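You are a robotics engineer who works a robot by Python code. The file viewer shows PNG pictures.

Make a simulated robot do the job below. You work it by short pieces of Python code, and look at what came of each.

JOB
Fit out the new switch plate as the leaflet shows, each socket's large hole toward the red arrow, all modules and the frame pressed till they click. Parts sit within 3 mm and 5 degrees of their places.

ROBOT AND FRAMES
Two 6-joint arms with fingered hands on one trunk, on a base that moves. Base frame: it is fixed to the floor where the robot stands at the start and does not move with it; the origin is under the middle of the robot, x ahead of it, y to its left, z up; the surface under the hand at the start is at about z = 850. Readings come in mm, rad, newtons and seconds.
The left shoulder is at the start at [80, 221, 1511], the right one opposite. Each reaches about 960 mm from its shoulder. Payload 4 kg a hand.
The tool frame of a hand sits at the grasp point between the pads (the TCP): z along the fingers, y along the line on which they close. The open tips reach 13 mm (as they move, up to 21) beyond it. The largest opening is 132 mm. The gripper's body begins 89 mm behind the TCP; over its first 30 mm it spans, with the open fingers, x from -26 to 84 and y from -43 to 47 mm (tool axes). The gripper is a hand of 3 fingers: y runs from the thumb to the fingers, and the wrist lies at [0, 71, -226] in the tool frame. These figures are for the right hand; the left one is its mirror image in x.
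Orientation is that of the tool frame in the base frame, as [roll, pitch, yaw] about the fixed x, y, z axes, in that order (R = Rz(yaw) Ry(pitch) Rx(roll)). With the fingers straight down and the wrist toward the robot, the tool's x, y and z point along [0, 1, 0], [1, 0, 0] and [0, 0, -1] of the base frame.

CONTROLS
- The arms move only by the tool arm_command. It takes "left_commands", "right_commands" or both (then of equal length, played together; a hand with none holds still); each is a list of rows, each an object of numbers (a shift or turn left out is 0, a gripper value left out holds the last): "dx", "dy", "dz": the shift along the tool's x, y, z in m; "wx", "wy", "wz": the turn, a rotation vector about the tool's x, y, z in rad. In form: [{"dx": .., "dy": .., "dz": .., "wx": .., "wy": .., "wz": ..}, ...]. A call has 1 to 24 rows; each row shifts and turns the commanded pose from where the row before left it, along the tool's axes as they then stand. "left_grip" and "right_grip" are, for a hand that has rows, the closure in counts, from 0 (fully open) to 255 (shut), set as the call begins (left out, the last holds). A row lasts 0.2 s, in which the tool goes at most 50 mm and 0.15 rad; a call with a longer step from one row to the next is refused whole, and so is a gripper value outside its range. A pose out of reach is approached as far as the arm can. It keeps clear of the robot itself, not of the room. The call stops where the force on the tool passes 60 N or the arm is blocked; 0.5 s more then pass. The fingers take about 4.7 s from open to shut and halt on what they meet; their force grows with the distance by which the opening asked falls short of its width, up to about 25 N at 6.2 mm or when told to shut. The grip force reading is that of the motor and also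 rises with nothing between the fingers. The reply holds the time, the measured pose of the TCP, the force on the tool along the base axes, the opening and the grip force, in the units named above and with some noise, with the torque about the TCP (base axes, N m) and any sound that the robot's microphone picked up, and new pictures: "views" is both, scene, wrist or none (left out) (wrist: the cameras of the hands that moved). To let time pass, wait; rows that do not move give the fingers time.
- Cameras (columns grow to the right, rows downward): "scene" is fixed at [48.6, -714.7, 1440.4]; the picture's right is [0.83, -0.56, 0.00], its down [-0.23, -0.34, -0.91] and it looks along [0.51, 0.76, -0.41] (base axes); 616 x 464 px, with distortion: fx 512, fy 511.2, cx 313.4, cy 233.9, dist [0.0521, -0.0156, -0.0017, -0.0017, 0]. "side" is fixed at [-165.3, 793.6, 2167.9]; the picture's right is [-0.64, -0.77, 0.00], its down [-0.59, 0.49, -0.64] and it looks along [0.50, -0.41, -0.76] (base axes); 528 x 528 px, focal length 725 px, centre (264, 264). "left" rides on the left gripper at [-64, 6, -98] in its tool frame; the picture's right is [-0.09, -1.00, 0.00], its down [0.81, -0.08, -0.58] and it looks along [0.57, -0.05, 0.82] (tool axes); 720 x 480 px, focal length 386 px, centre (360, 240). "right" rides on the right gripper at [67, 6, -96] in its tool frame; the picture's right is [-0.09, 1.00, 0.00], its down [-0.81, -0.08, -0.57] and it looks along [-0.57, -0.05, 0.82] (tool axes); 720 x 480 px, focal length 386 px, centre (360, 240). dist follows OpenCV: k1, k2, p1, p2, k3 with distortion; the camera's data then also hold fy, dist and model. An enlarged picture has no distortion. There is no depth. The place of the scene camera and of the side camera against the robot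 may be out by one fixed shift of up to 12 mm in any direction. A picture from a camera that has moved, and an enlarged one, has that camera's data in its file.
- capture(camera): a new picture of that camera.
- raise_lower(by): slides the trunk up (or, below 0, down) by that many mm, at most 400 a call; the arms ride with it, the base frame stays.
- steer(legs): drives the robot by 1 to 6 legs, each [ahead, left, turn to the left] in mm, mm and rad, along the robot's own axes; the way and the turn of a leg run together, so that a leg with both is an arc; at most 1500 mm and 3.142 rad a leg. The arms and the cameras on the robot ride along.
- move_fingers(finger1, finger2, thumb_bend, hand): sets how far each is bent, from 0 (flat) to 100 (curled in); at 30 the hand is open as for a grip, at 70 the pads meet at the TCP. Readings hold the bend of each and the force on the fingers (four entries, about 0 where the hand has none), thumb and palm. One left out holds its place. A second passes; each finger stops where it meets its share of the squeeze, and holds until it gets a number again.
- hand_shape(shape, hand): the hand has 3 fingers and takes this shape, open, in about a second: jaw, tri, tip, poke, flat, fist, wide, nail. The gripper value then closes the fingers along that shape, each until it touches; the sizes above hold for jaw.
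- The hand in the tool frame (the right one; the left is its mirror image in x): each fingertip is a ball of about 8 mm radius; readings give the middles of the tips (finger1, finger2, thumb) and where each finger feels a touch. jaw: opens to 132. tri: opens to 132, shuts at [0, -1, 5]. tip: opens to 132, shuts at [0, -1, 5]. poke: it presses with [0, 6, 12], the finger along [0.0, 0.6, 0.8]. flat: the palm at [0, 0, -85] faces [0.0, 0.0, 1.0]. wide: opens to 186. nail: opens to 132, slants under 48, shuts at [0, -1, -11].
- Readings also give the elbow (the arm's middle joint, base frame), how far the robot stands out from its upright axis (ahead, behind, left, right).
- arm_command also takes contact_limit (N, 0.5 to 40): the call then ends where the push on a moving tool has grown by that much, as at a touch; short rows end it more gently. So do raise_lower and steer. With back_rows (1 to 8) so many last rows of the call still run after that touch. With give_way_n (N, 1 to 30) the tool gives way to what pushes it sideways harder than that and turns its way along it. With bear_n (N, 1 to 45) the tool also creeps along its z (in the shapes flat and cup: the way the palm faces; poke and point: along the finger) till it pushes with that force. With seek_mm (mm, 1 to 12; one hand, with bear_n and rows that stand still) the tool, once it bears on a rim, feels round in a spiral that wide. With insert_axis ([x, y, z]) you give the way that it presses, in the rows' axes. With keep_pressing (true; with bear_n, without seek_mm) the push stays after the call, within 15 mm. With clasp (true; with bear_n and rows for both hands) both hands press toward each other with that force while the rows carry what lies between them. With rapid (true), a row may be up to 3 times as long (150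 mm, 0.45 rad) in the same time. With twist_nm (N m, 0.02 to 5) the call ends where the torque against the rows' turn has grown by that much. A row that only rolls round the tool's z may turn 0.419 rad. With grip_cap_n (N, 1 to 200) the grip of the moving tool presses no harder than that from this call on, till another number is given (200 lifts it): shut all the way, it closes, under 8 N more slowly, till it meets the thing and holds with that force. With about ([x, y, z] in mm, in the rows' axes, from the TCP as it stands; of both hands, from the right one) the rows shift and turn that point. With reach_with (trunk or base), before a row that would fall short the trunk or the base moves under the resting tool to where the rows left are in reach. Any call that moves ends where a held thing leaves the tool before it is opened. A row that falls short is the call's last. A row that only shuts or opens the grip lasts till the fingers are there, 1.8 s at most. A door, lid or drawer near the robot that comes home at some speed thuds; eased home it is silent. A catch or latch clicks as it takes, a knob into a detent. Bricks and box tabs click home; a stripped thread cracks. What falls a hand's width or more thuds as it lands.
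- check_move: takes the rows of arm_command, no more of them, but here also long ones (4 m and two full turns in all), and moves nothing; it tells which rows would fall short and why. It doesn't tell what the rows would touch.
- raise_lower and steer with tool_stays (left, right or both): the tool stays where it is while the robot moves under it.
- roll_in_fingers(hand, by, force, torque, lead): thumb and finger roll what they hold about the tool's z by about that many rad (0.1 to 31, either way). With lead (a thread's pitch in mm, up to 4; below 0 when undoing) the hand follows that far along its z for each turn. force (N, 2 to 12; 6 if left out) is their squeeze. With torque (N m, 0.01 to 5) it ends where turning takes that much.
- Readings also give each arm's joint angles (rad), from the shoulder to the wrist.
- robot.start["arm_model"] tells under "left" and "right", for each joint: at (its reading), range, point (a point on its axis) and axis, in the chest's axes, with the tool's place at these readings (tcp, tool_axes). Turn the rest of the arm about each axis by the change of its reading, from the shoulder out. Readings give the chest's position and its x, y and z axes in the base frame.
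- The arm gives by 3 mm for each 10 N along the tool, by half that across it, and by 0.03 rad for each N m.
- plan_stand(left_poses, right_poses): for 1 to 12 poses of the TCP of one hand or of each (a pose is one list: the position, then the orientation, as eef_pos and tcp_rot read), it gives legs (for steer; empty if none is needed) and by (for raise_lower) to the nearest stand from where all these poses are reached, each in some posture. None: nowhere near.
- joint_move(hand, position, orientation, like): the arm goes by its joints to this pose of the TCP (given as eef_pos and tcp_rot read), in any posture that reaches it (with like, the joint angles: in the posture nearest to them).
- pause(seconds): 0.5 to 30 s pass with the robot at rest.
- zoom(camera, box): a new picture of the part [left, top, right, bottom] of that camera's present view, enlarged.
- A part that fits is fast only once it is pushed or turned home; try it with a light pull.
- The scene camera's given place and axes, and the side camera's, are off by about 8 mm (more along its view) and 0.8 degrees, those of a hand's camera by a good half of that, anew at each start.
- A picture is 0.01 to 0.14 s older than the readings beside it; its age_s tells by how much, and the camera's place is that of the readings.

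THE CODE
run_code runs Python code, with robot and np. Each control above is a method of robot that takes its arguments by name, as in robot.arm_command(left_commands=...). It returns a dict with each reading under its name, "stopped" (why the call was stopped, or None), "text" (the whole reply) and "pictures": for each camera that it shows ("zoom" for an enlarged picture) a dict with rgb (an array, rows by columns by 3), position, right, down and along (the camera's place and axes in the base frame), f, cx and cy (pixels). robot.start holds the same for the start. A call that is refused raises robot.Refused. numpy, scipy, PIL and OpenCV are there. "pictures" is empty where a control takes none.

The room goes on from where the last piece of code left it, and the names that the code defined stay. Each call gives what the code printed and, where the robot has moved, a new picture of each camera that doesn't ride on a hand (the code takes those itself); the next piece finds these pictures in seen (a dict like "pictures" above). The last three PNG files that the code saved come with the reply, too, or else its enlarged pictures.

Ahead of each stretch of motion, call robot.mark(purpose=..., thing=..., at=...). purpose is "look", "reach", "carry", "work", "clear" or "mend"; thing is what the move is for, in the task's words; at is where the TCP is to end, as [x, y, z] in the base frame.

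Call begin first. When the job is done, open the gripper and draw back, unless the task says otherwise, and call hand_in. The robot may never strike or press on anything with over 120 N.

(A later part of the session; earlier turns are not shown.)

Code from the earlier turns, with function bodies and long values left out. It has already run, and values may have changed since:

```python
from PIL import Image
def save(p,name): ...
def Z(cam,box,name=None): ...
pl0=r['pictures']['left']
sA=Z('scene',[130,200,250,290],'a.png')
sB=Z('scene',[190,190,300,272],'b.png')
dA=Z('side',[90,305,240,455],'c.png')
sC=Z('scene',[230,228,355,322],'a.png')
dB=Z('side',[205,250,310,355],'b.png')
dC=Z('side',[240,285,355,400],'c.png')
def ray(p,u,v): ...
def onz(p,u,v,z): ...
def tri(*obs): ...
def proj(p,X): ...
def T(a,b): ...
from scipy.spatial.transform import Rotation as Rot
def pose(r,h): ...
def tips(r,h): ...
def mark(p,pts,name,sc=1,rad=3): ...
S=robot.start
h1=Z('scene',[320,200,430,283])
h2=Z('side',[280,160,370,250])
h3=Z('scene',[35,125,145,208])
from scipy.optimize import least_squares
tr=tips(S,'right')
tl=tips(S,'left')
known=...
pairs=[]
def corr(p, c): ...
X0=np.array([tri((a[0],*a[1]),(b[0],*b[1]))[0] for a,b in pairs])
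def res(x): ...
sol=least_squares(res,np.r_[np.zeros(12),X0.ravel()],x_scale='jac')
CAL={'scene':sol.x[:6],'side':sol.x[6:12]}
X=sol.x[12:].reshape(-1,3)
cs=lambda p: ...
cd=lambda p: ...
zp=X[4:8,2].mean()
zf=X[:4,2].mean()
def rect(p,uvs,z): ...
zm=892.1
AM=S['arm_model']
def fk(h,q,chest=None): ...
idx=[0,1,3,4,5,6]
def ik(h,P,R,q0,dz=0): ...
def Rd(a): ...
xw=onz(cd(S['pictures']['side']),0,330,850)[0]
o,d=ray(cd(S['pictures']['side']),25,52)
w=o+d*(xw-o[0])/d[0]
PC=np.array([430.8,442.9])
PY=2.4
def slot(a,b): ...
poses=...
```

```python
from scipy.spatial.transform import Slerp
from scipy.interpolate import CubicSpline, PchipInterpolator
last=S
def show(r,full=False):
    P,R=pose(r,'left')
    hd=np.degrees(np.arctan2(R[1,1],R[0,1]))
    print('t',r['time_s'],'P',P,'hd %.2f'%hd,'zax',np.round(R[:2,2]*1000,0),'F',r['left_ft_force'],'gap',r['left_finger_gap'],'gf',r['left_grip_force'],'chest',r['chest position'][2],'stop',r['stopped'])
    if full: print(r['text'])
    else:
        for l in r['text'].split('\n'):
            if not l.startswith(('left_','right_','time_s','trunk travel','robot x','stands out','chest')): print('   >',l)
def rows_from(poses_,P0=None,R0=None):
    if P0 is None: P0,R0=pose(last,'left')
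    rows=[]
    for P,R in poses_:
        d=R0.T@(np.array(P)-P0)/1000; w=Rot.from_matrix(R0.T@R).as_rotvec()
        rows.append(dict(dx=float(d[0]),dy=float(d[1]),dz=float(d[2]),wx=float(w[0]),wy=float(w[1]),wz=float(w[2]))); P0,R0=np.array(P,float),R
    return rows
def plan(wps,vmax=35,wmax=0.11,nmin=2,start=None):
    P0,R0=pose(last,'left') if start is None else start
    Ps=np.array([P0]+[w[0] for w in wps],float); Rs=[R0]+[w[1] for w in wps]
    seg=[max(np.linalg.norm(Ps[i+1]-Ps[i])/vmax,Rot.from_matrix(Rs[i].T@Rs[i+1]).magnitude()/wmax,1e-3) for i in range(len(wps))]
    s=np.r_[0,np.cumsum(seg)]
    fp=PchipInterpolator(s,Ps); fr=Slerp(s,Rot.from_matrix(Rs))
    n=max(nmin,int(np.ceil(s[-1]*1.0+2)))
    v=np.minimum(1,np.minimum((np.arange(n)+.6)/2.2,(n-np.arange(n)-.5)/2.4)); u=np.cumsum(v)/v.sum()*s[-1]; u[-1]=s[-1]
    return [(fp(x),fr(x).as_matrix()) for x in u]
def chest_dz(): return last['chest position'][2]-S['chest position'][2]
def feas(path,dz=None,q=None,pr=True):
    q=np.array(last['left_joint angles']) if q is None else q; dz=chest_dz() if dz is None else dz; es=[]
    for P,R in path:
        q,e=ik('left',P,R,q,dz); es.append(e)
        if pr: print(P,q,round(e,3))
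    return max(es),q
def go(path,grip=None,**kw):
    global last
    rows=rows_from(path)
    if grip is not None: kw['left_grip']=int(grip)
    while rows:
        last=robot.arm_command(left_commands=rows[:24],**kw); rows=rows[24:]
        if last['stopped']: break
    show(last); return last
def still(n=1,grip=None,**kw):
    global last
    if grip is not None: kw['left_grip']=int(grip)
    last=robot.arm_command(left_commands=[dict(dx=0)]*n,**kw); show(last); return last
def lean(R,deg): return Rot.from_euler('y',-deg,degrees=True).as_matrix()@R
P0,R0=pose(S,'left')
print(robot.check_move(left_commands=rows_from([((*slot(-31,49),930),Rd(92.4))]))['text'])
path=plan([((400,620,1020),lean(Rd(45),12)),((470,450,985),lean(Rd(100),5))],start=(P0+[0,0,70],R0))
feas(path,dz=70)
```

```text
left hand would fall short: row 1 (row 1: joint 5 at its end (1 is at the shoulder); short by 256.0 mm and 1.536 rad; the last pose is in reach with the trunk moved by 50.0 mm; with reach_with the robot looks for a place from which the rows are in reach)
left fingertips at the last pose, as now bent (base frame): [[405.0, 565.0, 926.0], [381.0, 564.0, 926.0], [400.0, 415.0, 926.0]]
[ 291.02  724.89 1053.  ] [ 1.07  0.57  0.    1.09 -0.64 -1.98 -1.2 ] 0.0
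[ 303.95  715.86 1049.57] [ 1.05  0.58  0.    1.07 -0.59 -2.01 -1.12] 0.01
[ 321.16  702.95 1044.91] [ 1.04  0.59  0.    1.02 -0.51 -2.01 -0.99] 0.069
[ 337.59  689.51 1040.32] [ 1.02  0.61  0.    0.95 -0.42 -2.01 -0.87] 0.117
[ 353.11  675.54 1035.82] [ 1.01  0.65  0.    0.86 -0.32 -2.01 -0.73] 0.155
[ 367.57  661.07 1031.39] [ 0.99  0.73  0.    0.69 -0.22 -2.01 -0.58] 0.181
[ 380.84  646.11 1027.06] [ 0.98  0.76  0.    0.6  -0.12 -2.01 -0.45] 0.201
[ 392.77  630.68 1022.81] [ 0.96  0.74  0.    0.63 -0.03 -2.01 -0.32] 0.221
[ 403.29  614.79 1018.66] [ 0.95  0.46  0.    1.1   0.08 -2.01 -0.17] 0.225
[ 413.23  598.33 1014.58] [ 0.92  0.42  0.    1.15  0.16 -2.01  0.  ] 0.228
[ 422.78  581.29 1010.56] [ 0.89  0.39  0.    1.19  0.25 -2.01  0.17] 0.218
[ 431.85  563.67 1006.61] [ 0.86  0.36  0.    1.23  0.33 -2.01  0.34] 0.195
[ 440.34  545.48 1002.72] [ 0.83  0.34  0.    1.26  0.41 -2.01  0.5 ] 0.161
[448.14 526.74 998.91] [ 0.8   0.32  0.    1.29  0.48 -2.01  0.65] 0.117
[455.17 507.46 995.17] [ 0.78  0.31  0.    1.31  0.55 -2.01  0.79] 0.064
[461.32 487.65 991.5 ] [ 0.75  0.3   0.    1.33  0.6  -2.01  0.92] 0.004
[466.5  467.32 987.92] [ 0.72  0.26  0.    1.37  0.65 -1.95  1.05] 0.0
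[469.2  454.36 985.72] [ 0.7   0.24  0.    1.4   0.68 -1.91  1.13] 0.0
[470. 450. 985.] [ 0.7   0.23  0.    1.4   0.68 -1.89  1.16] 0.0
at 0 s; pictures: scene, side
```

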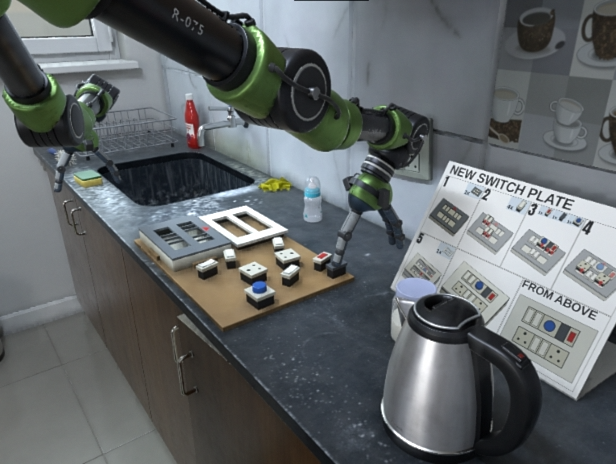

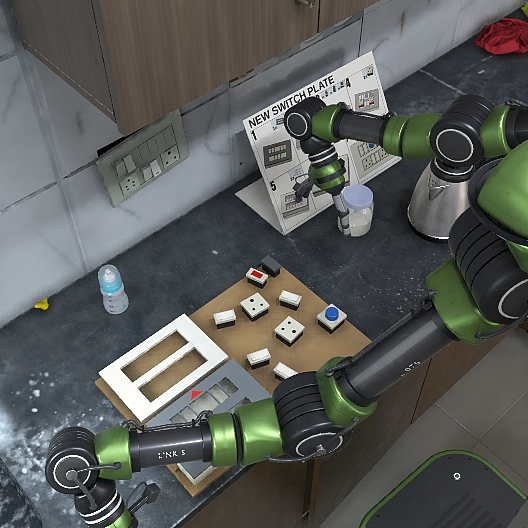

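```python
def ortho(R):
    U,_,Vt=np.linalg.svd(R); return U@Vt
def jplan(wps,vmax=35,wmax=0.11,start=None,dz=None,q0=None):
    P0,R0=pose(last,'left') if start is None else start
    dz=chest_dz() if dz is None else dz; c=np.array(S['chest position'])+[0,0,dz]
    q=np.array(last['left_joint angles']) if q0 is None else q0; qs=[]; dP=[]; dR=[]
    for P,R in [(P0,R0)]+list(wps):
        q,e=ik('left',np.array(P,float),R,q,dz); qs.append(q)
        if e>0.01: print('ik err',e,P)
        p,r,_=fk('left',q,c); dP.append(np.array(P)-p); dR.append(Rot.from_matrix(R@ortho(r).T).as_rotvec())
    fine=[]
    for i in range(len(wps)):
        for t in np.linspace(0,1,9)[1:]:
            p,r,_=fk('left',qs[i]*(1-t)+qs[i+1]*t,c)
            fine.append((p+dP[i]*(1-t)+dP[i+1]*t,Rot.from_rotvec(dR[i]*(1-t)+dR[i+1]*t).as_matrix()@ortho(r)))
    return plan(fine,vmax,wmax,start=(P0,R0))
path=jplan([((470,450,985),lean(Rd(100),0))],start=(P0+[0,0,70],R0),dz=70)
for P,R in path: print(P,R[:,2],round(np.degrees(np.arctan2(R[1,1],R[0,1]))))
print(feas(path,dz=70,pr=False))
def ZL(u,v,w=120,name=None):
    h=w*2//3; l=int(np.clip(u-w/2,0,720-w)); t=int(np.clip(v-h/2,0,480-h))
    return Z('left',[l,t,l+w,t+h],name)
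uv=proj(pl0,tl); print(uv)
t0=[ZL(*u,w=180) for u in uv]
for p,n in zip(t0,'abc'): mark(p,tl,n+'.png')
```

```text
[ 292.49  727.11 1051.95] [ 0.02  0.01 -1.  ] 1
[ 309.06  723.73 1046.  ] [ 0.06  0.04 -1.  ] 5
[ 330.68  718.11 1038.7 ] [ 0.11  0.09 -0.99] 9
[ 351.04  711.36 1032.5 ] [ 0.16  0.14 -0.98] 14
[ 370.13  703.15 1027.1 ] [ 0.2   0.18 -0.96] 19
[ 387.4   693.8  1022.24] [ 0.22  0.21 -0.95] 25
[ 403.18  682.96 1017.86] [ 0.24  0.24 -0.94] 31
[ 417.    670.85 1013.67] [ 0.25  0.27 -0.93] 37
[ 429.27  657.2  1009.64] [ 0.26  0.28 -0.92] 44
[ 439.66  642.18 1005.69] [ 0.25  0.3  -0.92] 51
[ 448.54  625.61 1001.74] [ 0.24  0.29 -0.93] 57
[455.75 607.6  997.94] [ 0.22  0.29 -0.93] 64
[461.52 588.12 994.25] [ 0.2   0.27 -0.94] 70
[465.95 567.18 990.9 ] [ 0.17  0.25 -0.95] 76
[468.85 545.   987.97] [ 0.14  0.21 -0.97] 82
[470.92 521.49 985.54] [ 0.1   0.17 -0.98] 87
[471.25 497.12 985.06] [ 0.07  0.11 -0.99] 92
[470.93 471.82 985.01] [ 0.03  0.05 -1.  ] 96
[470.31 455.52 985.  ] [ 0.01  0.01 -1.  ] 99
[470. 450. 985.] [-0. -0. -1.] 100
(np.float64(3.894274871516679e-09), array([ 0.67,  0.27,  0.  ,  1.35,  0.65, -1.92,  1.21]))
[[102.77 160.55]
 [126.3  230.55]
 [591.5  235.8 ]]
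at 0 s; pictures: a.png, b.png, c.png
```

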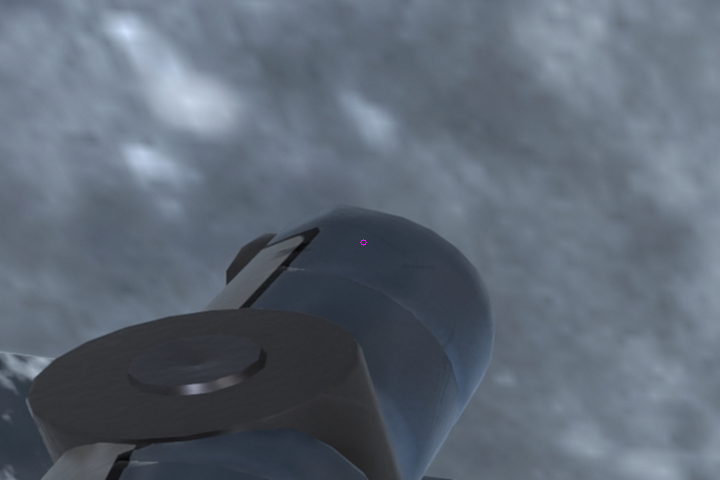

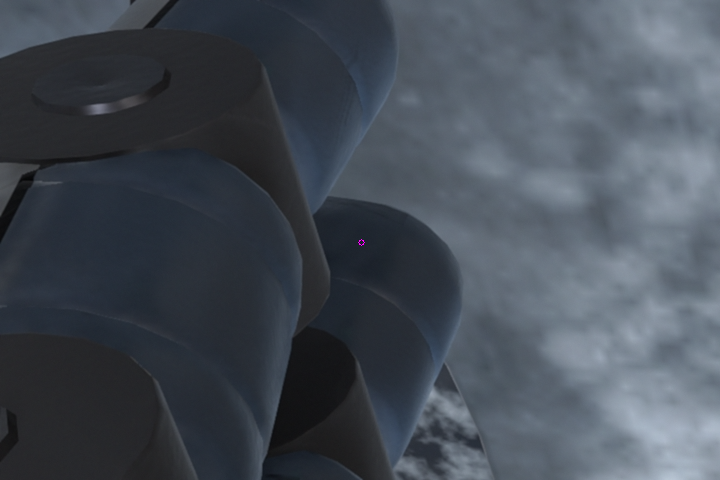

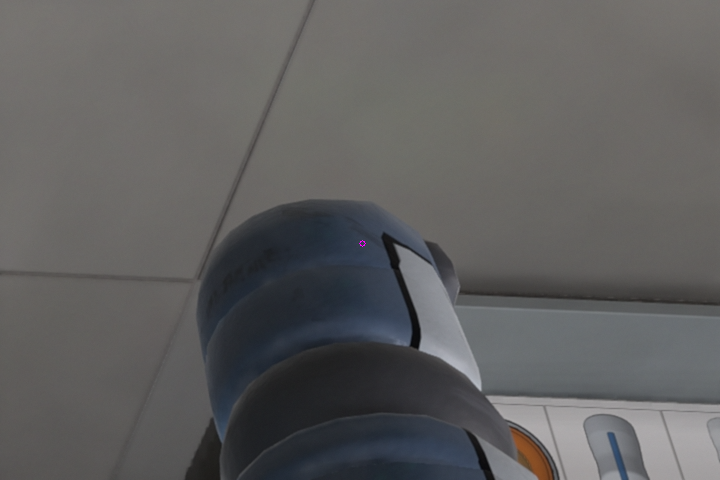

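```python
robot.mark(purpose='reach',thing='first switch module',at=[419,273,889])
last=robot.raise_lower(by=70); show(last,True)
path=jplan([((455,450,982),Rd(101))])
print(feas(path,pr=False))
c=robot.check_move(left_commands=rows_from(path)); print(c['text'])
```

```text
t 1.5 P [ 287.2  730.  1055.1] hd 0.01 zax [-1. -3.] F [-0.1, -0.7, -0.4] gap 131.9 gf 0.0 chest 1581.1 stop None
time_s: 1.5
left_eef_pos: [287.2, 730.0, 1055.1]
left_tcp_rot: [-3.141, 0.003, 1.571]
left_ft_force: [-0.1, -0.7, -0.4]
left_torque: [0.01, 0.0, 0.0]
left_finger_gap: 131.9
left_grip_force: 0.0
left_shape: jaw
left_bend: [30.0, 30.0, 30.0]
left_finger forces: [0.0, 0.1, 0.1, 0.0, 0.1, 0.1]
left_fingertips: [[-12.2, 74.5, 4.8], [12.2, 74.4, 5.5], [-0.3, -74.4, 4.1]]
left_joint angles: [1.075, 0.559, 0.0, 1.121, -0.66, -1.969, -1.248]
left_elbow: [191.2, 422.8, 1283.9]
right_eef_pos: [636.8, -23.2, 1055.8]
right_tcp_rot: [-3.137, 0.001, 1.57]
right_ft_force: [0.4, 0.4, 0.1]
right_torque: [-0.05, 0.03, 0.02]
right_finger_gap: 131.9
right_grip_force: 0.0
right_shape: jaw
right_bend: [30.0, 30.0, 30.0]
right_finger forces: [0.0, 0.0, 0.1, 0.1, 0.0, 0.0]
right_fingertips: [[12.3, 73.7, 5.5], [-12.3, 73.6, 5.0], [-0.8, -75.0, 4.7]]
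right_joint angles: [-0.304, 0.953, 0.0, 0.401, 0.215, -2.019, 0.33]
right_elbow: [393.1, -124.5, 1396.2]
trunk travel left (down, up): [-833.0, 7.0]
robot x, y, heading: [-0.3, -1.4, -0.0]
stands out: [770.0, 290.0, 780.0, 307.0]
chest position: [5.2, 2.3, 1581.1]
chest axes: [[1.0, 0.0, -0.003], [0.0, 1.0, -0.002], [0.003, 0.002, 1.0]]
(np.float64(3.772694057448114e-09), array([ 0.69,  0.24,  0.  ,  1.39,  0.65, -1.93,  1.21]))
every row is in reach
left fingertips at the last pose, as now bent (base frame): [[451.0, 523.0, 977.0], [427.0, 518.0, 977.0], [467.0, 374.0, 978.0]]
at 2 s; pictures: scene, side
```

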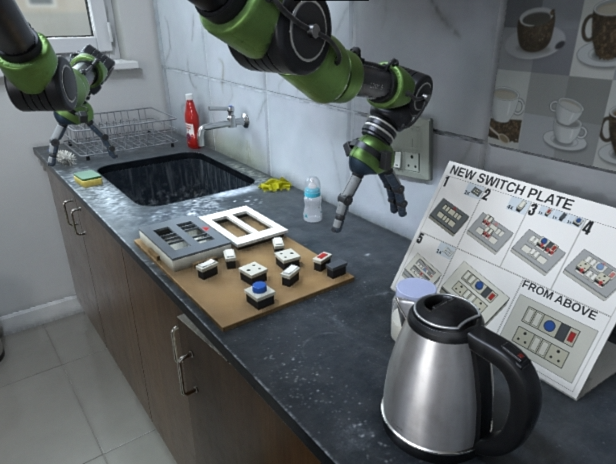

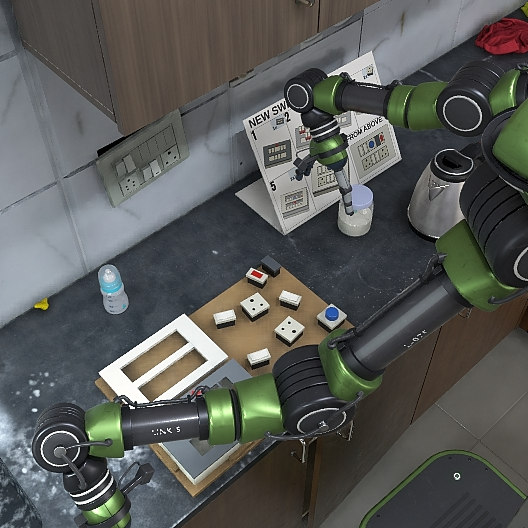

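```python
go(path,grip=70)
V={}
def cap(name,fn='w.png'):
    r=robot.capture(camera='left'); p=r['pictures']['left']; V[name]=p; save(p,fn); return p
p=cap('v1'); print({k:v for k,v in p.items() if k!='rgb'}); print(last['left_fingertips'],last['left_bend'])
r=robot.capture(camera='left'); print(r.keys()); print(r['text'])
```

```text
t 6.7 P [453.5 447.5 982.5] hd 101.04 zax [3. 4.] F [0.2, -0.3, 0.2] gap 95.6 gf 0.1 chest 1580.3 stop None
   > left joints allow a turn about the tool's z of: [0.0, -1.745]
{'position': array([ 514.2,  465.8, 1080.3]), 'right': array([ 0.28, -0.96, -0.  ]), 'down': array([-0.79, -0.23,  0.57]), 'along': array([-0.55, -0.16, -0.82]), 'f': 385.8, 'cx': 360.0, 'cy': 240.0, 'age_s': 0.024}
[[-11.3, 56.4, 4.6], [12.9, 55.0, 5.2], [-0.5, -56.9, 4.4]] [41.0, 41.0, 41.0]
dict_keys(['stopped', 'text', 'taken', 'pictures'])
taken
at 7 s; pictures: scene, side, w.png
```

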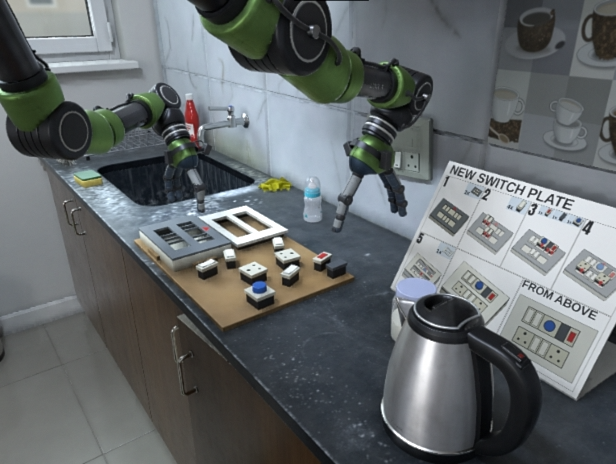

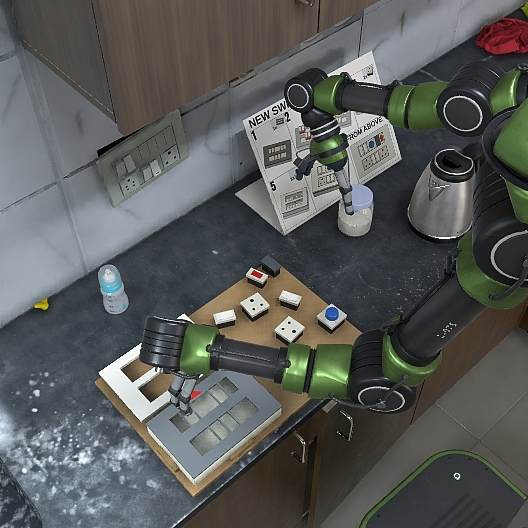

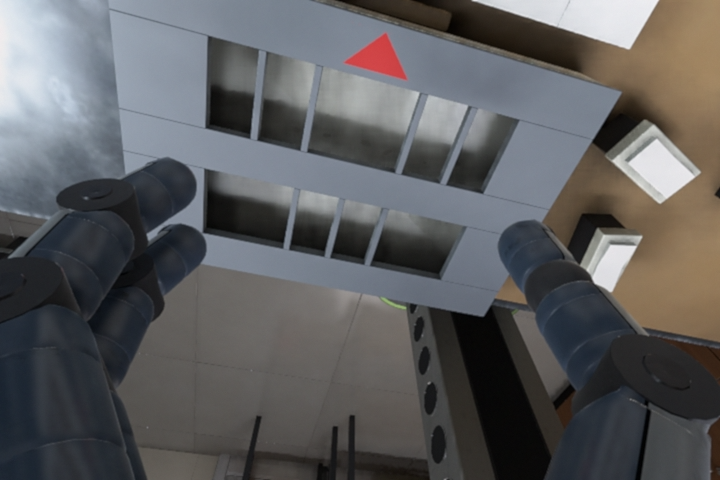

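```python
def mosaic(name,k=3,cam='left',W=720,H=480):
    w,h=W//k,H//k; big=np.zeros((H*k,W*k,3),np.uint8); ps=[]
    for j in range(k):
        for i in range(k):
            if j==k-1 and k>=3: continue
            p=Z(cam,[i*w,j*h,(i+1)*w,(j+1)*h]); big[j*H:(j+1)*H,i*W:(i+1)*W]=p['rgb']; ps.append((p,i,j))
    m=dict(rgb=big,f=ps[0][0]['f'],cx=np.mean([p['cx']+i*W for p,i,j in ps]),cy=np.mean([p['cy']+j*H for p,i,j in ps]))
    for kk in ('position','right','down','along'): m[kk]=np.mean([p[kk] for p,i,j in ps],0)
    m['sd']=np.std([p['position'] for p,i,j in ps],0); m['cam']=cam; m['read']=last
    m['cxs']=[(p['cx']+i*W,p['cy']+j*H) for p,i,j in ps]
    V[name]=m; return m
m=mosaic('v1'); print({k:v for k,v in m.items() if k not in('rgb','read')})
Image.fromarray(m['rgb'][0:960,540:1900]).save('a.png')
dP=Z('side',[140,350,290,500],'b.png')
```

```text
{'f': 1157.5, 'cx': np.float64(1080.0), 'cy': np.float64(720.0), 'position': array([ 514.2,  465.8, 1080.3]), 'right': array([ 0.28, -0.96, -0.  ]), 'down': array([-0.79, -0.23,  0.57]), 'along': array([-0.55, -0.16, -0.82]), 'sd': array([0., 0., 0.]), 'cam': 'left', 'cxs': [(1080.0, 720.0), (1080.0, 720.0), (1080.0, 720.0), (1080.0, 720.0), (1080.0, 720.0), (1080.0, 720.0)]}
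at 7 s; pictures: a.png, b.png
```

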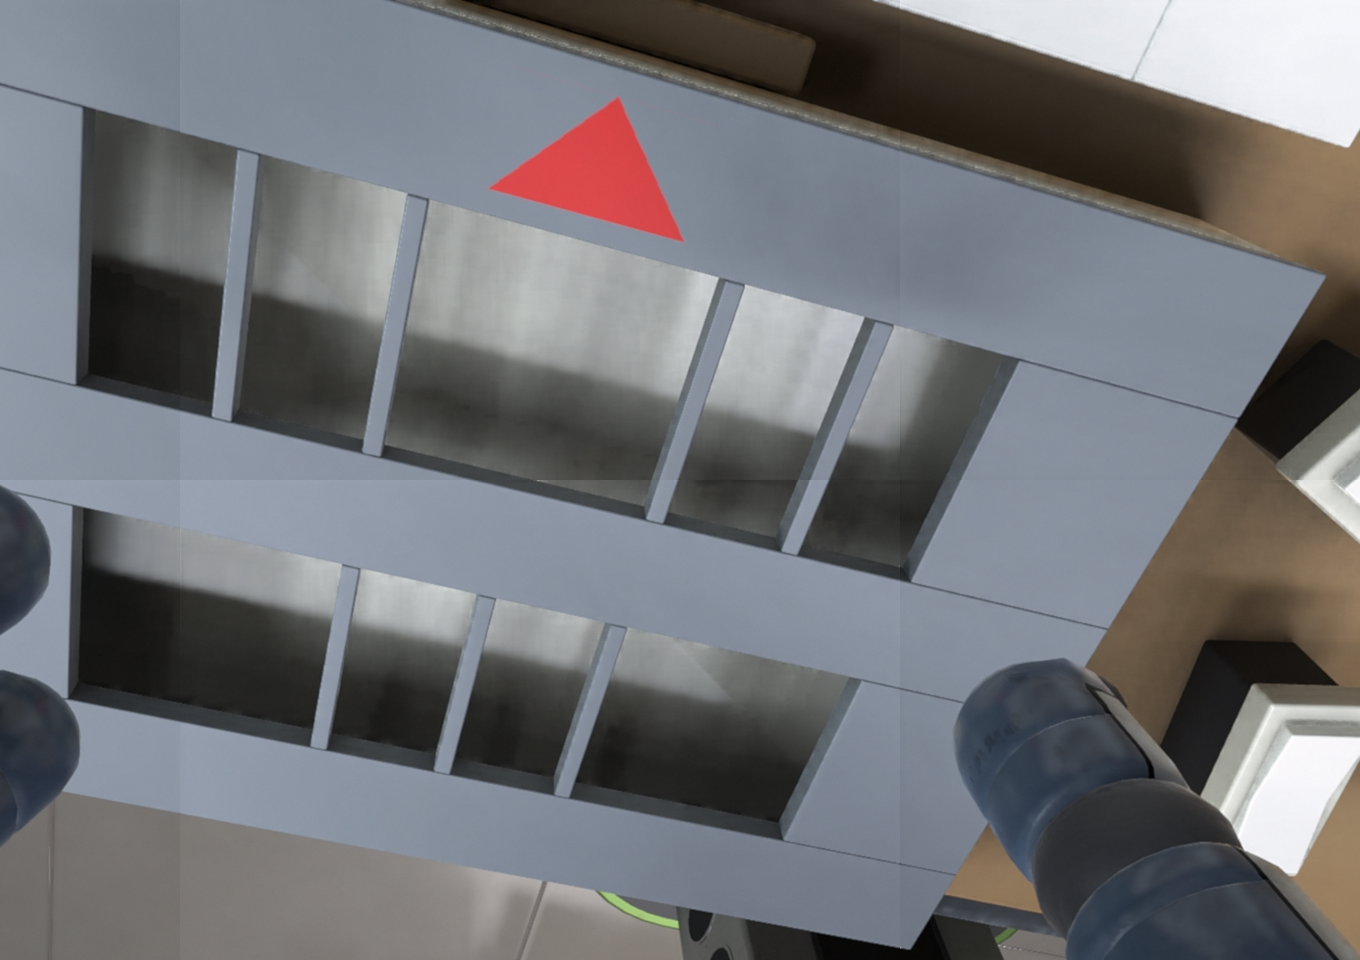

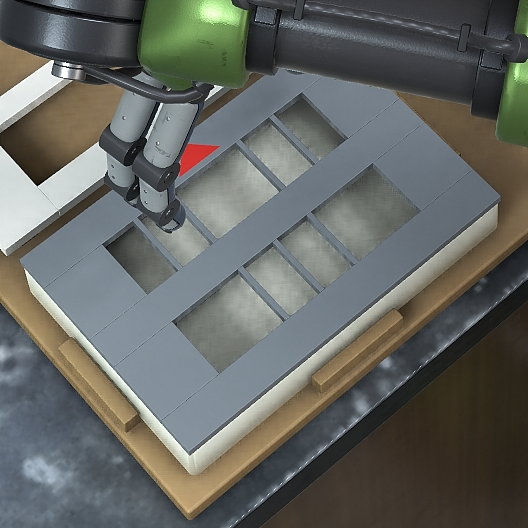

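```python
# plate points as (a-code,b-code): a = ka*A + la*L/2 ; b = kb*pitch + lb*w/2
def ppt(c,g):
    A,L,pt,w,E,ox,oy=g
    if c[0]=='o': return np.array([c[1]*ox,c[2]*oy,0])
    return np.array([c[0]*A+c[1]*L/2,(np.sign(c[2])*E if abs(c[2])==3 else c[2]*pt+c[3]*w/2),0])
o1={(1,1,3,0):(83,106),(1,1,-3,0):(1020,360),(1,-1,-3,0):(910,581),(1,-1,3,0):(76,384),
(1,1,2,1):(238,149),(1,1,2,-1):(259,155),(1,-1,2,1):(213,416),(1,-1,2,-1):(232,421),
(1,1,1,1):(408,194),(1,1,1,-1):(428,200),(1,-1,1,1):(363,452),(1,-1,1,-1):(382,457),
(1,1,-1,1):(724,280),(1,1,-1,-1):(744,285),(1,-1,-1,1):(646,519),(1,-1,-1,-1):(664,523),
(1,1,-2,1):(875,321),(1,1,-2,-1):(893,326),(1,-1,-2,1):(781,551),(1,-1,-2,-1):(798,555),
(-1,1,3,0):(73,505),(-1,1,-3,0):(861,680),(-1,-1,-3,0):(783,839),(-1,-1,3,0):(68,699),
(-1,1,1,1):(342,565),(-1,1,1,-1):(360,569),(-1,-1,1,1):(311,746),(-1,-1,1,-1):(327,749),
(-1,1,0,1):(478,595),(-1,1,0,-1):(496,599),(-1,-1,0,1):(434,770),(-1,-1,0,-1):(450,773),
(-1,1,-1,1):(610,624),(-1,1,-1,-1):(627,628),(-1,-1,-1,1):(554,794),(-1,-1,-1,-1):(569,797),
('o',1,-1):(1326,275),('o',-1,-1):(908,949)}
o1={k:(u+540,v) for k,(u,v) in o1.items()}
oD={('o',1,1):(20,260),('o',-1,1):(189,449),('o',-1,-1):(501,195),(1,1,3,0):(103,245),(1,-1,3,0):(146,295),(-1,1,3,0):(172,322),(-1,-1,3,0):(218,374),(-1,-1,-3,0):(421,210),(-1,1,-3,0):(373,163),(1,-1,-3,0):(347,138),(1,1,-3,0):(302,93)}
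oS={('o',-1,1):(46,144),('o',1,1):(320,77),('o',1,-1):(516,215),('o',-1,-1):(219,301),(-1,-1,3,0):(119,156),(-1,1,3,0):(197,136),(-1,1,-3,0):(315,234),(-1,-1,-3,0):(232,257),(1,-1,3,0):(236,126),(1,1,3,0):(309,106),(1,1,-3,0):(434,201),(1,-1,-3,0):(358,223)}
def W(pl,pts):
    return np.array(pts)@Rot.from_euler('z',pl[3],degrees=True).as_matrix().T+np.array(pl[:3])
def ballres(p,C,uvs,rad):
    o=[]
    for u,v in uvs:
        O,d=ray(p,u,v); o.append(np.linalg.norm(np.cross(C-O,d))-rad)
    return o
tv1=tips(V['v1']['read'],'left')
balls=[(t0[0],tl[0],[(344,206),(410,219),(460,250),(486,285),(494,325)]),(t0[1],tl[1],[(335,197),(395,206),(435,230),(458,260),(463,295)]),(t0[2],tl[2],[(197,305),(207,267),(240,227),(305,200),(370,203)]),
(V['v1'],tv1[0],[(540,486),(575,513),(590,555),(580,593)]),(V['v1'],tv1[1],[(545,670),(585,683),(611,710),(620,742),(610,774)]),(V['v1'],tv1[2],[(1494,738),(1501,704),(1530,676),(1560,662),(1600,659)])]
def res2(x):
    c={'scene':x[:6],'side':x[6:12],'left':x[12:18]}; pl=x[18:22]; g=x[22:29]; rad=x[29]
    o=list(res(np.r_[x[:12],x[30:]]))
    o+=list(c['left'][:3]/4)+list(c['left'][3:]/0.006)+[(rad-8.3)/.5]
    for p,k,ob,sg in [(V['v1'],'left',o1,1.),(dP,'side',oD,1.),(sA,'scene',oS,1.)]:
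        o+=list(((proj(corr(p,c[k]),W(pl,[ppt(q,g) for q in ob]))-np.array(list(ob.values())))/sg).ravel())
    for p,C,uvs in balls: o+=list(np.array(ballres(corr(p,c['left']),C,uvs,rad))/0.8)
    return np.array(o)
x0=np.r_[sol.x[:12],np.zeros(6),[430.8,442.9,898.4,2.4],[31,41,25,3,73,74,110],8.3,sol.x[12:]]
s2=least_squares(res2,x0,x_scale='jac'); x=s2.x
sd=np.sqrt(np.diag(np.linalg.inv(s2.jac.T@s2.jac)))
print(s2.cost,len(s2.fun)); 
for i,k in enumerate(['scene','side','left']): CAL[k]=x[6*i:6*i+6]; print(k,CAL[k][:3],np.degrees(CAL[k][3:]),sd[6*i:6*i+3],np.degrees(sd[6*i+3:6*i+6]))
PL=x[18:22];G=x[22:29];print(PL,sd[18:22],G,x[29]); print(s2.fun[-29:]*.8)
cl=lambda p:corr(p,CAL['left'])
print(x[30:].reshape(-1,3))
```

```text
48.446654332272935 276
scene [-3.    9.81  7.92] [0.16 0.03 0.51] [1.98 1.76 2.01] [0.09 0.1  0.07]
side [-1.16  5.95 -0.75] [ 0.05 -0.4   0.56] [4.65 4.54 2.23] [0.16 0.17 0.1 ]
left [ 1.92 -4.55 -2.25] [-0.07  0.45 -0.08] [0.37 0.4  0.5 ] [0.1  0.11 0.08]
[431.56 445.71 897.89   2.42] [0.32 0.25 0.48 0.09] [ 30.99  40.51  24.43   3.12  71.89  74.34 110.53] 8.39670273692807
[-1.23 -0.45  0.42  0.97  1.19 -0.4   0.    0.4   0.69  0.57 -0.34 -0.68 -0.77 -0.32  0.56 -0.12  0.32  0.3  -0.05  0.72  0.07 -0.66 -1.26 -1.93
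  0.77  0.8   0.26  0.17  0.22]
[[667.   565.9  885.88]
 [675.96 344.67 885.96]
 [527.15 338.98 885.85]
 [517.81 559.41 885.61]
 [509.51 337.22 898.31]
 [502.07 448.34 898.38]
 [486.1  462.41 898.3 ]
 [487.6  433.83 898.39]
 [604.86 212.25 892.11]
 [583.45 223.92 892.02]
 [582.46 202.78 892.05]
 [482.78 195.01 892.05]
 [503.18 208.76 892.04]
 [506.33 188.06 891.96]
 [485.57  83.3  892.09]
 [441.76  79.07 891.86]
 [679.24 153.87 892.02]
 [636.55 139.01 891.57]]
at 7 s; pictures: none, as the robot has not moved
```

```python
cnt=lambda gap:int(round((132-gap)/132*255))
path=plan([((428,310,955),Rd(103.5)),((419.6,273.5,925),Rd(104))],vmax=28)
print(len(path),feas(path,pr=False))
go(path,grip=cnt(40)); print(last['left_fingertips'],last['left_bend'])
m=mosaic('v2'); Image.fromarray(m['rgb'][0:960,0:1500]).save('a.png')
```

```text
9 (np.float64(7.120955477854417e-10), array([ 0.36, -0.09,  0.  ,  1.62,  0.69, -1.61,  1.45]))
t 8.8 P [418.8 273.9 924.1] hd 104.13 zax [-5.  0.] F [0.1, -0.1, 0.1] gap 40.5 gf 0.0 chest 1580.8 stop None
   > left joints allow a turn about the tool's z of: [0.698, -1.396]
[[-11.5, 27.6, 4.7], [11.9, 28.3, 5.3], [-0.1, -29.3, 3.3]] [58.0, 58.0, 58.0]
at 9 s; pictures: scene, side, a.png
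```

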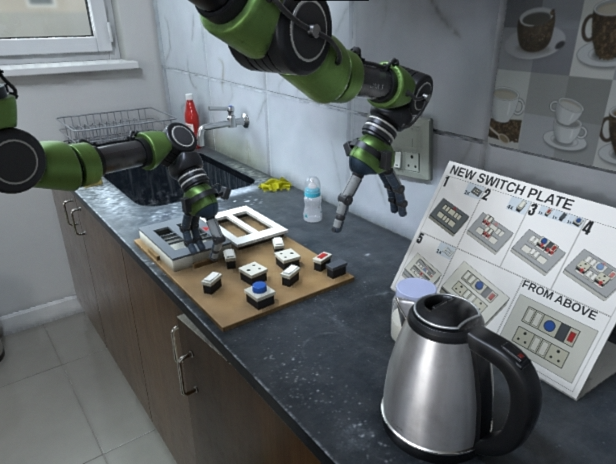

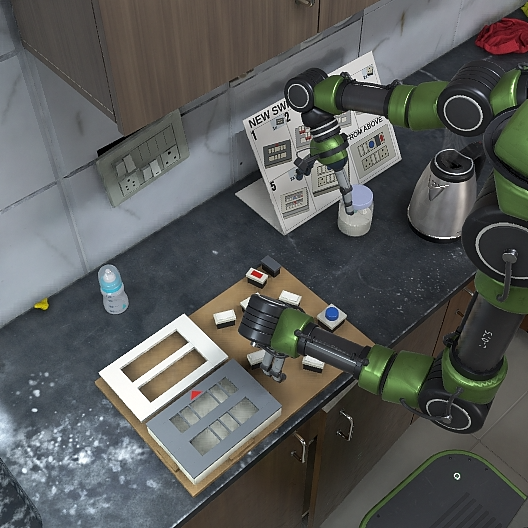

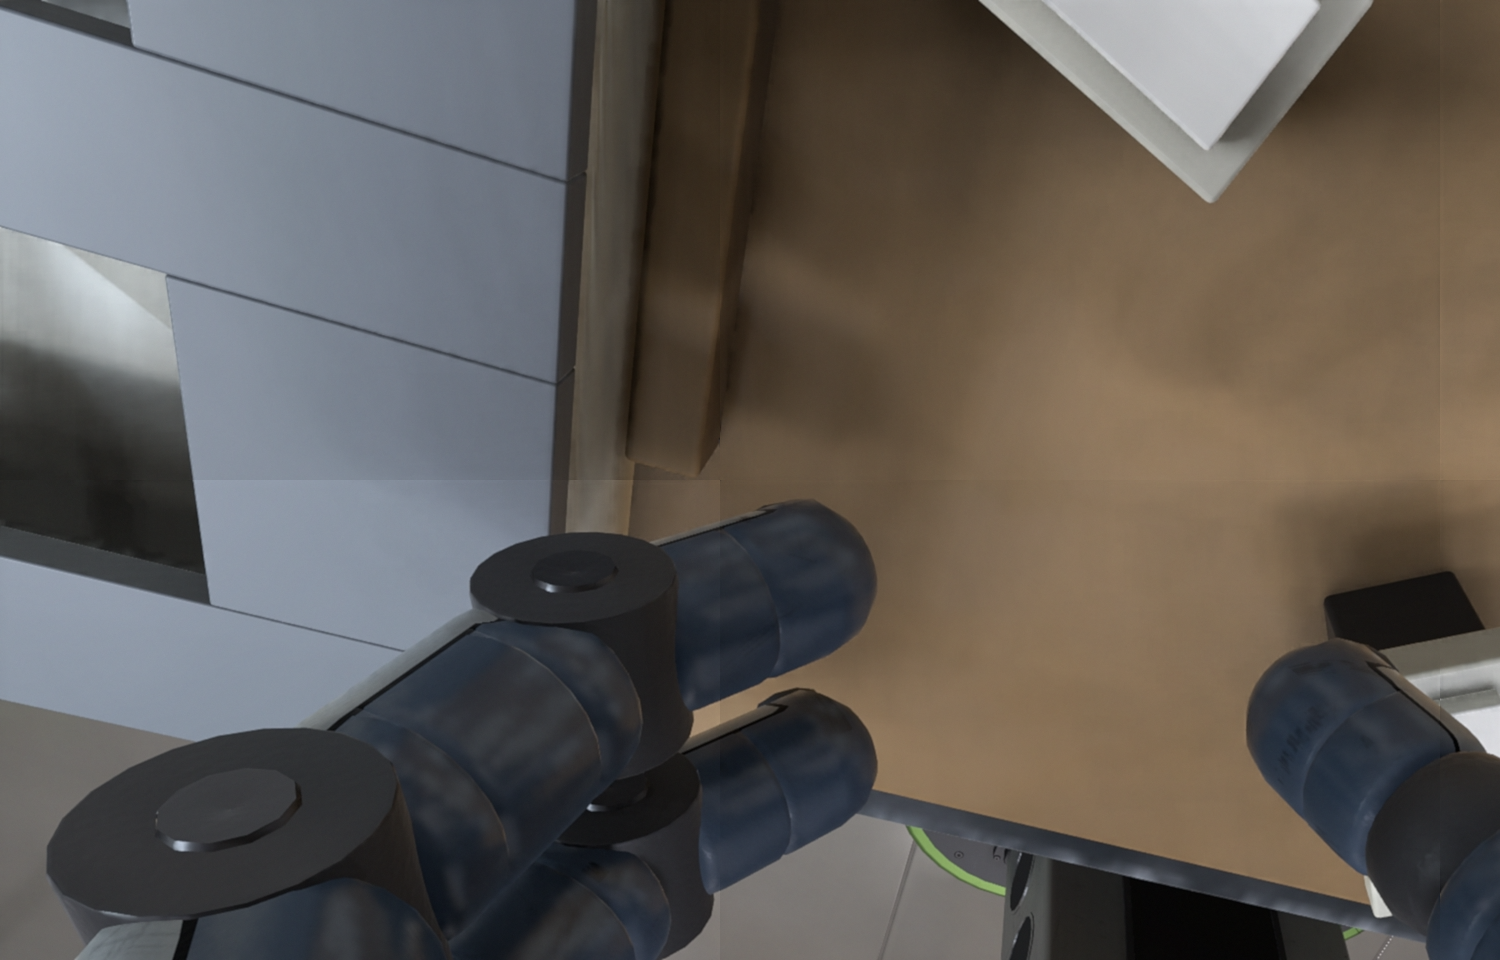

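```python
sA2=Z('scene',[170,215,290,305],'a.png')
dD=Z('side',[230,310,340,420],'b.png')
Image.fromarray(m['rgb'][400:960,1100:1900]).save('c.png')
print(last['text'])
```

```text
time_s: 8.8
left_eef_pos: [418.8, 273.9, 924.1]
left_tcp_rot: [3.14, -0.005, -2.895]
left_ft_force: [0.1, -0.1, 0.1]
left_torque: [0.0, -0.06, -0.01]
left_finger_gap: 40.5
left_grip_force: 0.0
left_shape: jaw
left_bend: [58.0, 58.0, 58.0]
left_finger forces: [0.0, 0.1, 0.1, 0.0, 0.0, 0.1]
left_fingertips: [[-11.5, 27.6, 4.7], [11.9, 28.3, 5.3], [-0.1, -29.3, 3.3]]
left_joint angles: [0.361, -0.096, 0.0, 1.627, 0.691, -1.616, 1.457]
left_elbow: [82.0, 224.3, 1203.8]
right_eef_pos: [635.8, -24.6, 1057.0]
right_tcp_rot: [-3.137, 0.001, 1.57]
right_ft_force: [-0.9, -0.7, 0.4]
right_torque: [-0.05, 0.01, 0.0]
right_finger_gap: 131.9
right_grip_force: 0.1
right_shape: jaw
right_bend: [30.0, 30.0, 30.0]
right_finger forces: [0.0, 0.1, 0.0, 0.0, 0.0, 0.0]
right_fingertips: [[12.3, 73.7, 5.5], [-12.3, 73.6, 5.0], [-0.8, -75.0, 4.7]]
right_joint angles: [-0.304, 0.953, 0.0, 0.401, 0.215, -2.019, 0.33]
right_elbow: [393.6, -123.1, 1391.9]
left joints allow a turn about the tool's z of: [0.698, -1.396]
trunk travel left (down, up): [-833.0, 7.0]
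robot x, y, heading: [-0.3, -1.4, -0.0]
stands out: [770.0, 290.0, 407.0, 309.0]
chest position: [3.5, 1.0, 1580.8]
chest axes: [[1.0, 0.0, -0.0027], [0.0, 1.0, -0.0007], [0.0027, 0.0007, 1.0]]
at 9 s; pictures: a.png, b.png, c.png
```

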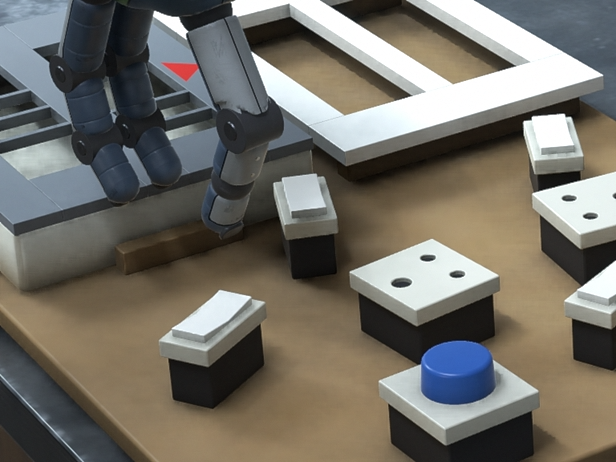

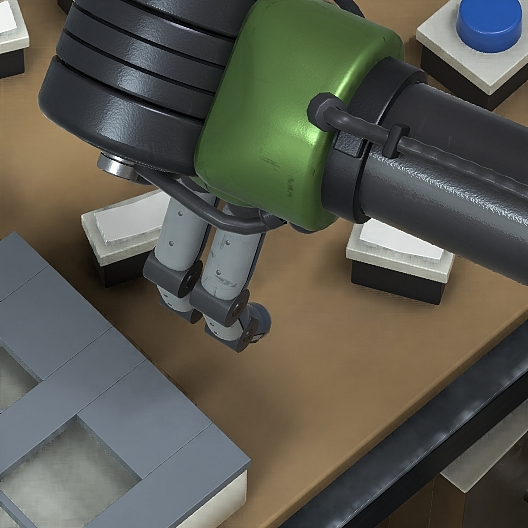

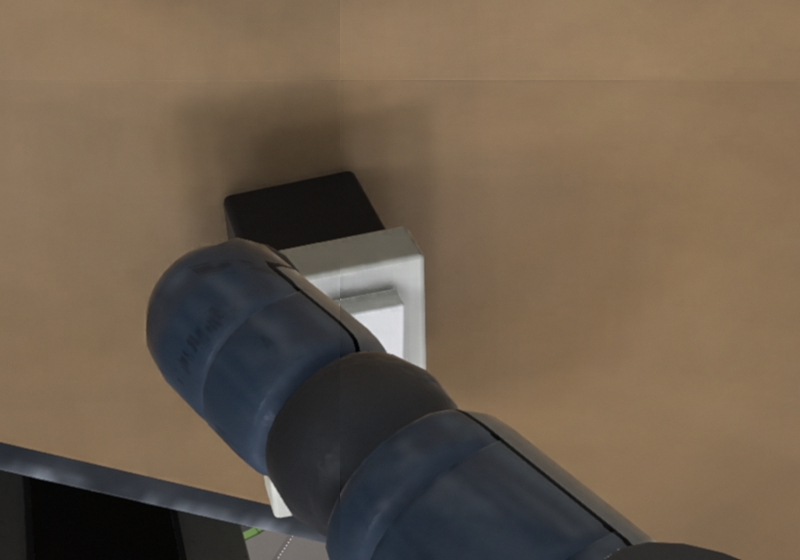

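```python
def ppt(c,g):
    A,L,pt,w,E,ox,oy=g
    if c[0]=='o': return np.array([c[1]*ox,c[2]*oy,0])
    if c[0]=='e': return np.array([c[1]*A+c[2]*L/2,c[3]*oy,0])
    return np.array([c[0]*A+c[1]*L/2,(np.sign(c[2])*E if abs(c[2])==3 else c[2]*pt+c[3]*w/2),0])
POBS={'v1':o1,'v2':{(1,-1,-3,0):(133,46),(-1,1,-3,0):(166,275),(-1,-1,-3,0):(211,605),('e',1,-1,-1):(566,183),('e',-1,1,-1):(555,384)}}
def ideal_tips(r):
    P,R=pose(r,'left'); t=np.array(r['left_fingertips']); h=((t[0,1]+t[1,1])/2-t[2,1])/2
    return P+np.array([[-12,h-.4,5],[12,h-.4,5],[0,-h-.4,4]])@R.T
tv2=ideal_tips(V['v2']['read']); tv1=ideal_tips(V['v1']['read']); tl0=ideal_tips(S)
balls=[(b[0],C,b[2]) for b,C in zip(balls[:6],list(tl0)+list(tv1))]+[(V['v2'],tv2[0],[(815,501),(845,517),(868,545),(877,582),(867,620),(845,643)]),(V['v2'],tv2[1],[(808,688),(845,703),(868,730),(878,765),(868,797),(848,818)]),(V['v2'],tv2[2],[(1246,718),(1255,684),(1285,655),(1335,638),(1249,750)])]
NB=len(s2.x); XB=s2.x.copy()
def bundle():
    global PL,G,XB,VERR
    names=list(POBS)
    def f(x):
        c={'scene':x[:6],'side':x[6:12],'left':x[12:18]}; pl=x[18:22]; g=x[22:29]; rad=x[29]; ve=x[NB:].reshape(-1,6)
        o=list(res(np.r_[x[:12],x[30:NB]]))
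        o+=list(c['left'][:3]/4)+list(c['left'][3:]/0.006)+[(rad-8.3)/.5]+list((ve/[.3,.3,.3,.0015,.0015,.0015]).ravel())
        for p,cc,ob,sg in [(V[n],c['left']+e,POBS[n],1.2) for n,e in zip(names,ve)]+[(dP,c['side'],oD,1.),(sA,c['scene'],oS,1.)]:
            o+=list(((proj(corr(p,cc),W(pl,[ppt(q,g) for q in ob]))-np.array(list(ob.values())))/sg).ravel())
        for p,C,uvs in balls: o+=list(np.array(ballres(corr(p,c['left']),C,uvs,rad))/0.8)
        return np.array(o)
    s=least_squares(f,np.r_[XB,np.zeros(6*len(names))],x_scale='jac'); x=s.x; XB=x[:NB]
    sd=np.sqrt(np.diag(np.linalg.inv(s.jac.T@s.jac))); print('cost',s.cost,len(s.fun))
    for i,k in enumerate(['scene','side','left']): CAL[k]=x[6*i:6*i+6]; print(k,CAL[k][:3],np.degrees(CAL[k][3:]),sd[6*i:6*i+3],np.degrees(sd[6*i+3:6*i+6]))
    PL=x[18:22];G=x[22:29];print(PL,sd[18:22],G,x[29]); VERR=dict(zip(names,x[NB:].reshape(-1,6)))
    for n in names: print(n,VERR[n][:3],np.degrees(VERR[n][3:]))
    return s
s3=bundle(); print(s3.fun[-46:]*.8)
print(rect(cs(sA2),[(209,351),(267,303),(217,291),(159,337)],892))
print(onz(cd(dD),346,250,892),onz(cd(dD),447,276,892),onz(cl(V['v2']),1524,653,892),onz(cl(V['v2']),1376,917,892))
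print(onz(cl(V['v2']),1323,597,862),onz(cl(V['v2']),1453,570,862))
```

```text
cost 54.8042220995904 315
scene [-2.28 10.2   8.72] [ 0.18 -0.    0.49] [1.93 1.73 1.97] [0.09 0.1  0.06]
side [-1.28  5.21 -0.18] [ 0.03 -0.39  0.53] [4.62 4.4  2.31] [0.16 0.17 0.1 ]
left [ 1.82 -3.91 -2.07] [-0.    0.49 -0.06] [0.32 0.36 0.46] [0.13 0.11 0.1 ]
[431.62 445.34 897.75   2.44] [0.35 0.36 0.45 0.08] [ 30.93  40.51  24.43   3.12  71.89  74.29 110.59] 8.4752995014919
v1 [ 0.14 -0.29  0.07] [ 0.05  0.05 -0.01]
v2 [-0.18  0.3  -0.04] [-0.04 -0.01 -0.07]
[-1.75 -1.13 -0.28  0.35  0.7  -0.84 -0.38  0.11  0.5   0.48 -0.03 -0.47 -0.76 -0.57  0.14 -1.55 -0.8  -0.23  0.06 -0.55 -0.51 -0.43 -0.34 -0.54
  0.54  0.62  0.16  0.13  0.25  0.24  0.46  0.59  0.55  0.27 -0.23  1.17  1.09  0.84  0.63 -0.07 -0.84  0.09  0.56  0.76  1.53 -0.08]
(array([403.  , 210.33, 892.  ]), np.float64(43.340758839467064), np.float64(32.80790238537509), np.float64(25.63723353211739), np.float64(119.59360554802588))
[414.57 232.56 892.  ] [377.16 208.21 892.  ] [429.36 212.91 892.  ] [379.62 208.15 892.  ]
[414.63 229.07 862.  ] [425.66 212.28 862.  ]
at 9 s; pictures: none, as the robot has not moved
```

```python
robot.mark(purpose='reach',thing='first switch module',at=[404,210.5,893.5])
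path=plan([((404,210.5,916),Rd(123))],vmax=28)
go(path)
m=mosaic('v3'); Image.fromarray(m['rgb'][160:960,500:1700]).save('a.png')
```

```text
t 10.4 P [404.3 210.9 917.1] hd 122.81 zax [-3. -4.] F [-0.7, 0.9, -0.1] gap 40.5 gf 0.0 chest 1580.8 stop None
   > left joints allow a turn about the tool's z of: [1.222, -0.873]
at 10 s; pictures: scene, side, a.png
```

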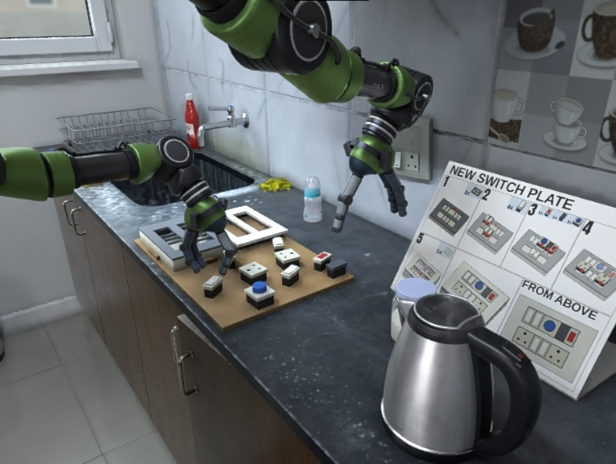

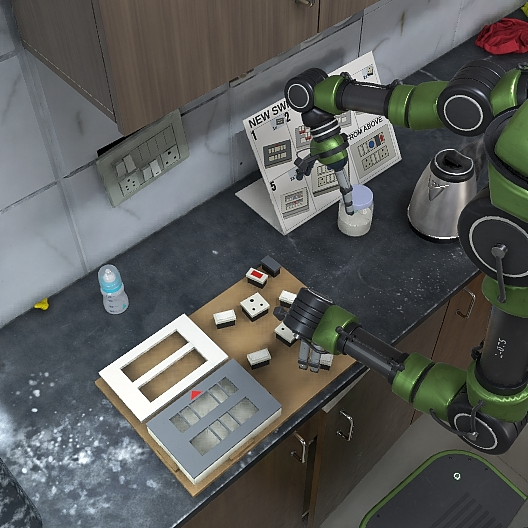

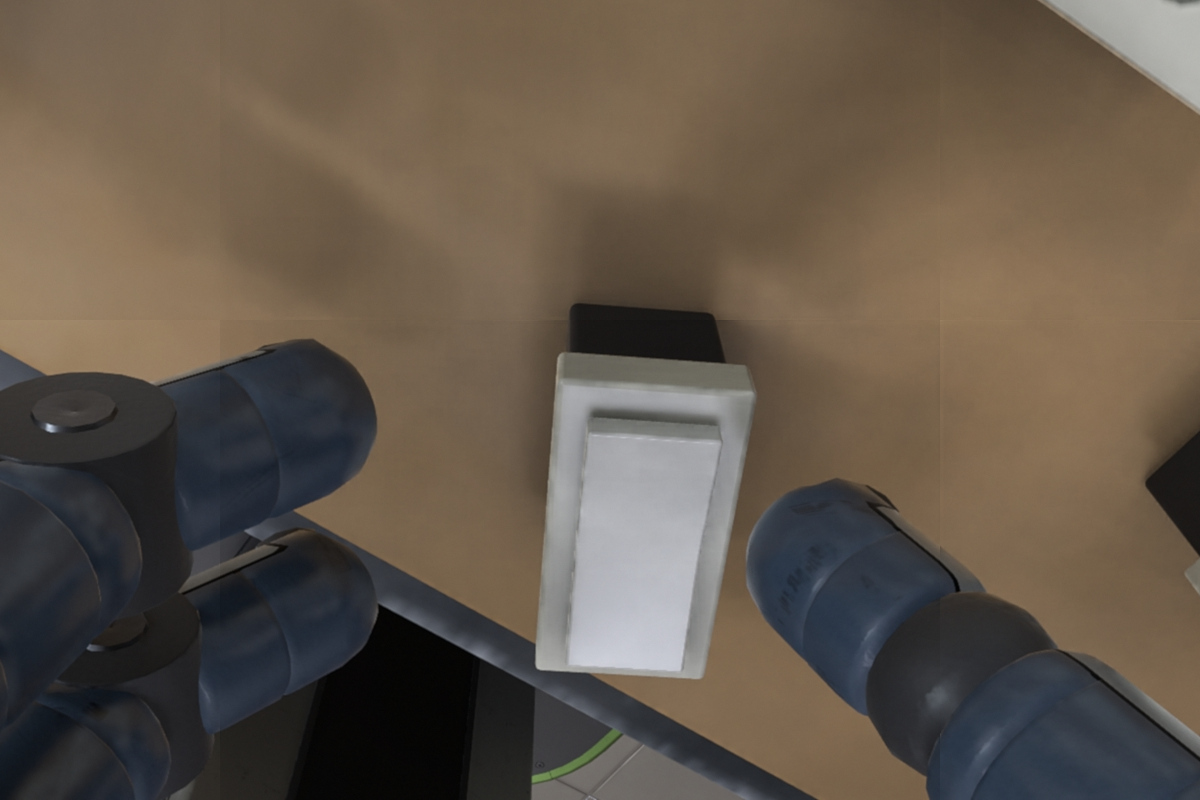

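```python
off=lambda pts,du=500,dv=160:[(u+du,v+dv) for u,v in pts]
p=cl(V['v3'])
for z in (890,892,894): print(z,rect(p,off([(534,670),(555,379),(757,393),(703,680)]),z))
print([onz(p,*uv,886) for uv in off([(558,351),(749,365)])],[onz(p,*uv,892) for uv in off([(555,379),(757,393),(703,680)])],[onz(p,*uv,862) for uv in off([(570,302),(714,312)])])
sA3=Z('scene',[170,215,290,305],'a.png')
```

```text
890 (array([397.34, 191.01, 890.  ]), np.float64(45.53364102241232), np.float64(33.93303800500803), np.float64(24.181062521750565), np.float64(-56.196322103722174))
892 (array([398.33, 191.96, 892.  ]), np.float64(44.80295699050566), np.float64(33.93303800500803), np.float64(23.793025987389438), np.float64(-56.19632210372224))
894 (array([399.32, 192.92, 894.  ]), np.float64(44.07227295859898), np.float64(33.933038005008), np.float64(23.404989453028286), np.float64(-56.196322103722274))
[array([411.04, 214.6 , 886.  ]), array([423.99, 195.21, 886.  ])] [array([410.26, 214.37, 892.  ]), array([423.57, 194.57, 892.  ]), array([386.32, 169.59, 892.  ])] [array([408.96, 211.13, 862.  ]), array([420.32, 194.35, 862.  ])]
at 10 s; pictures: a.png
```

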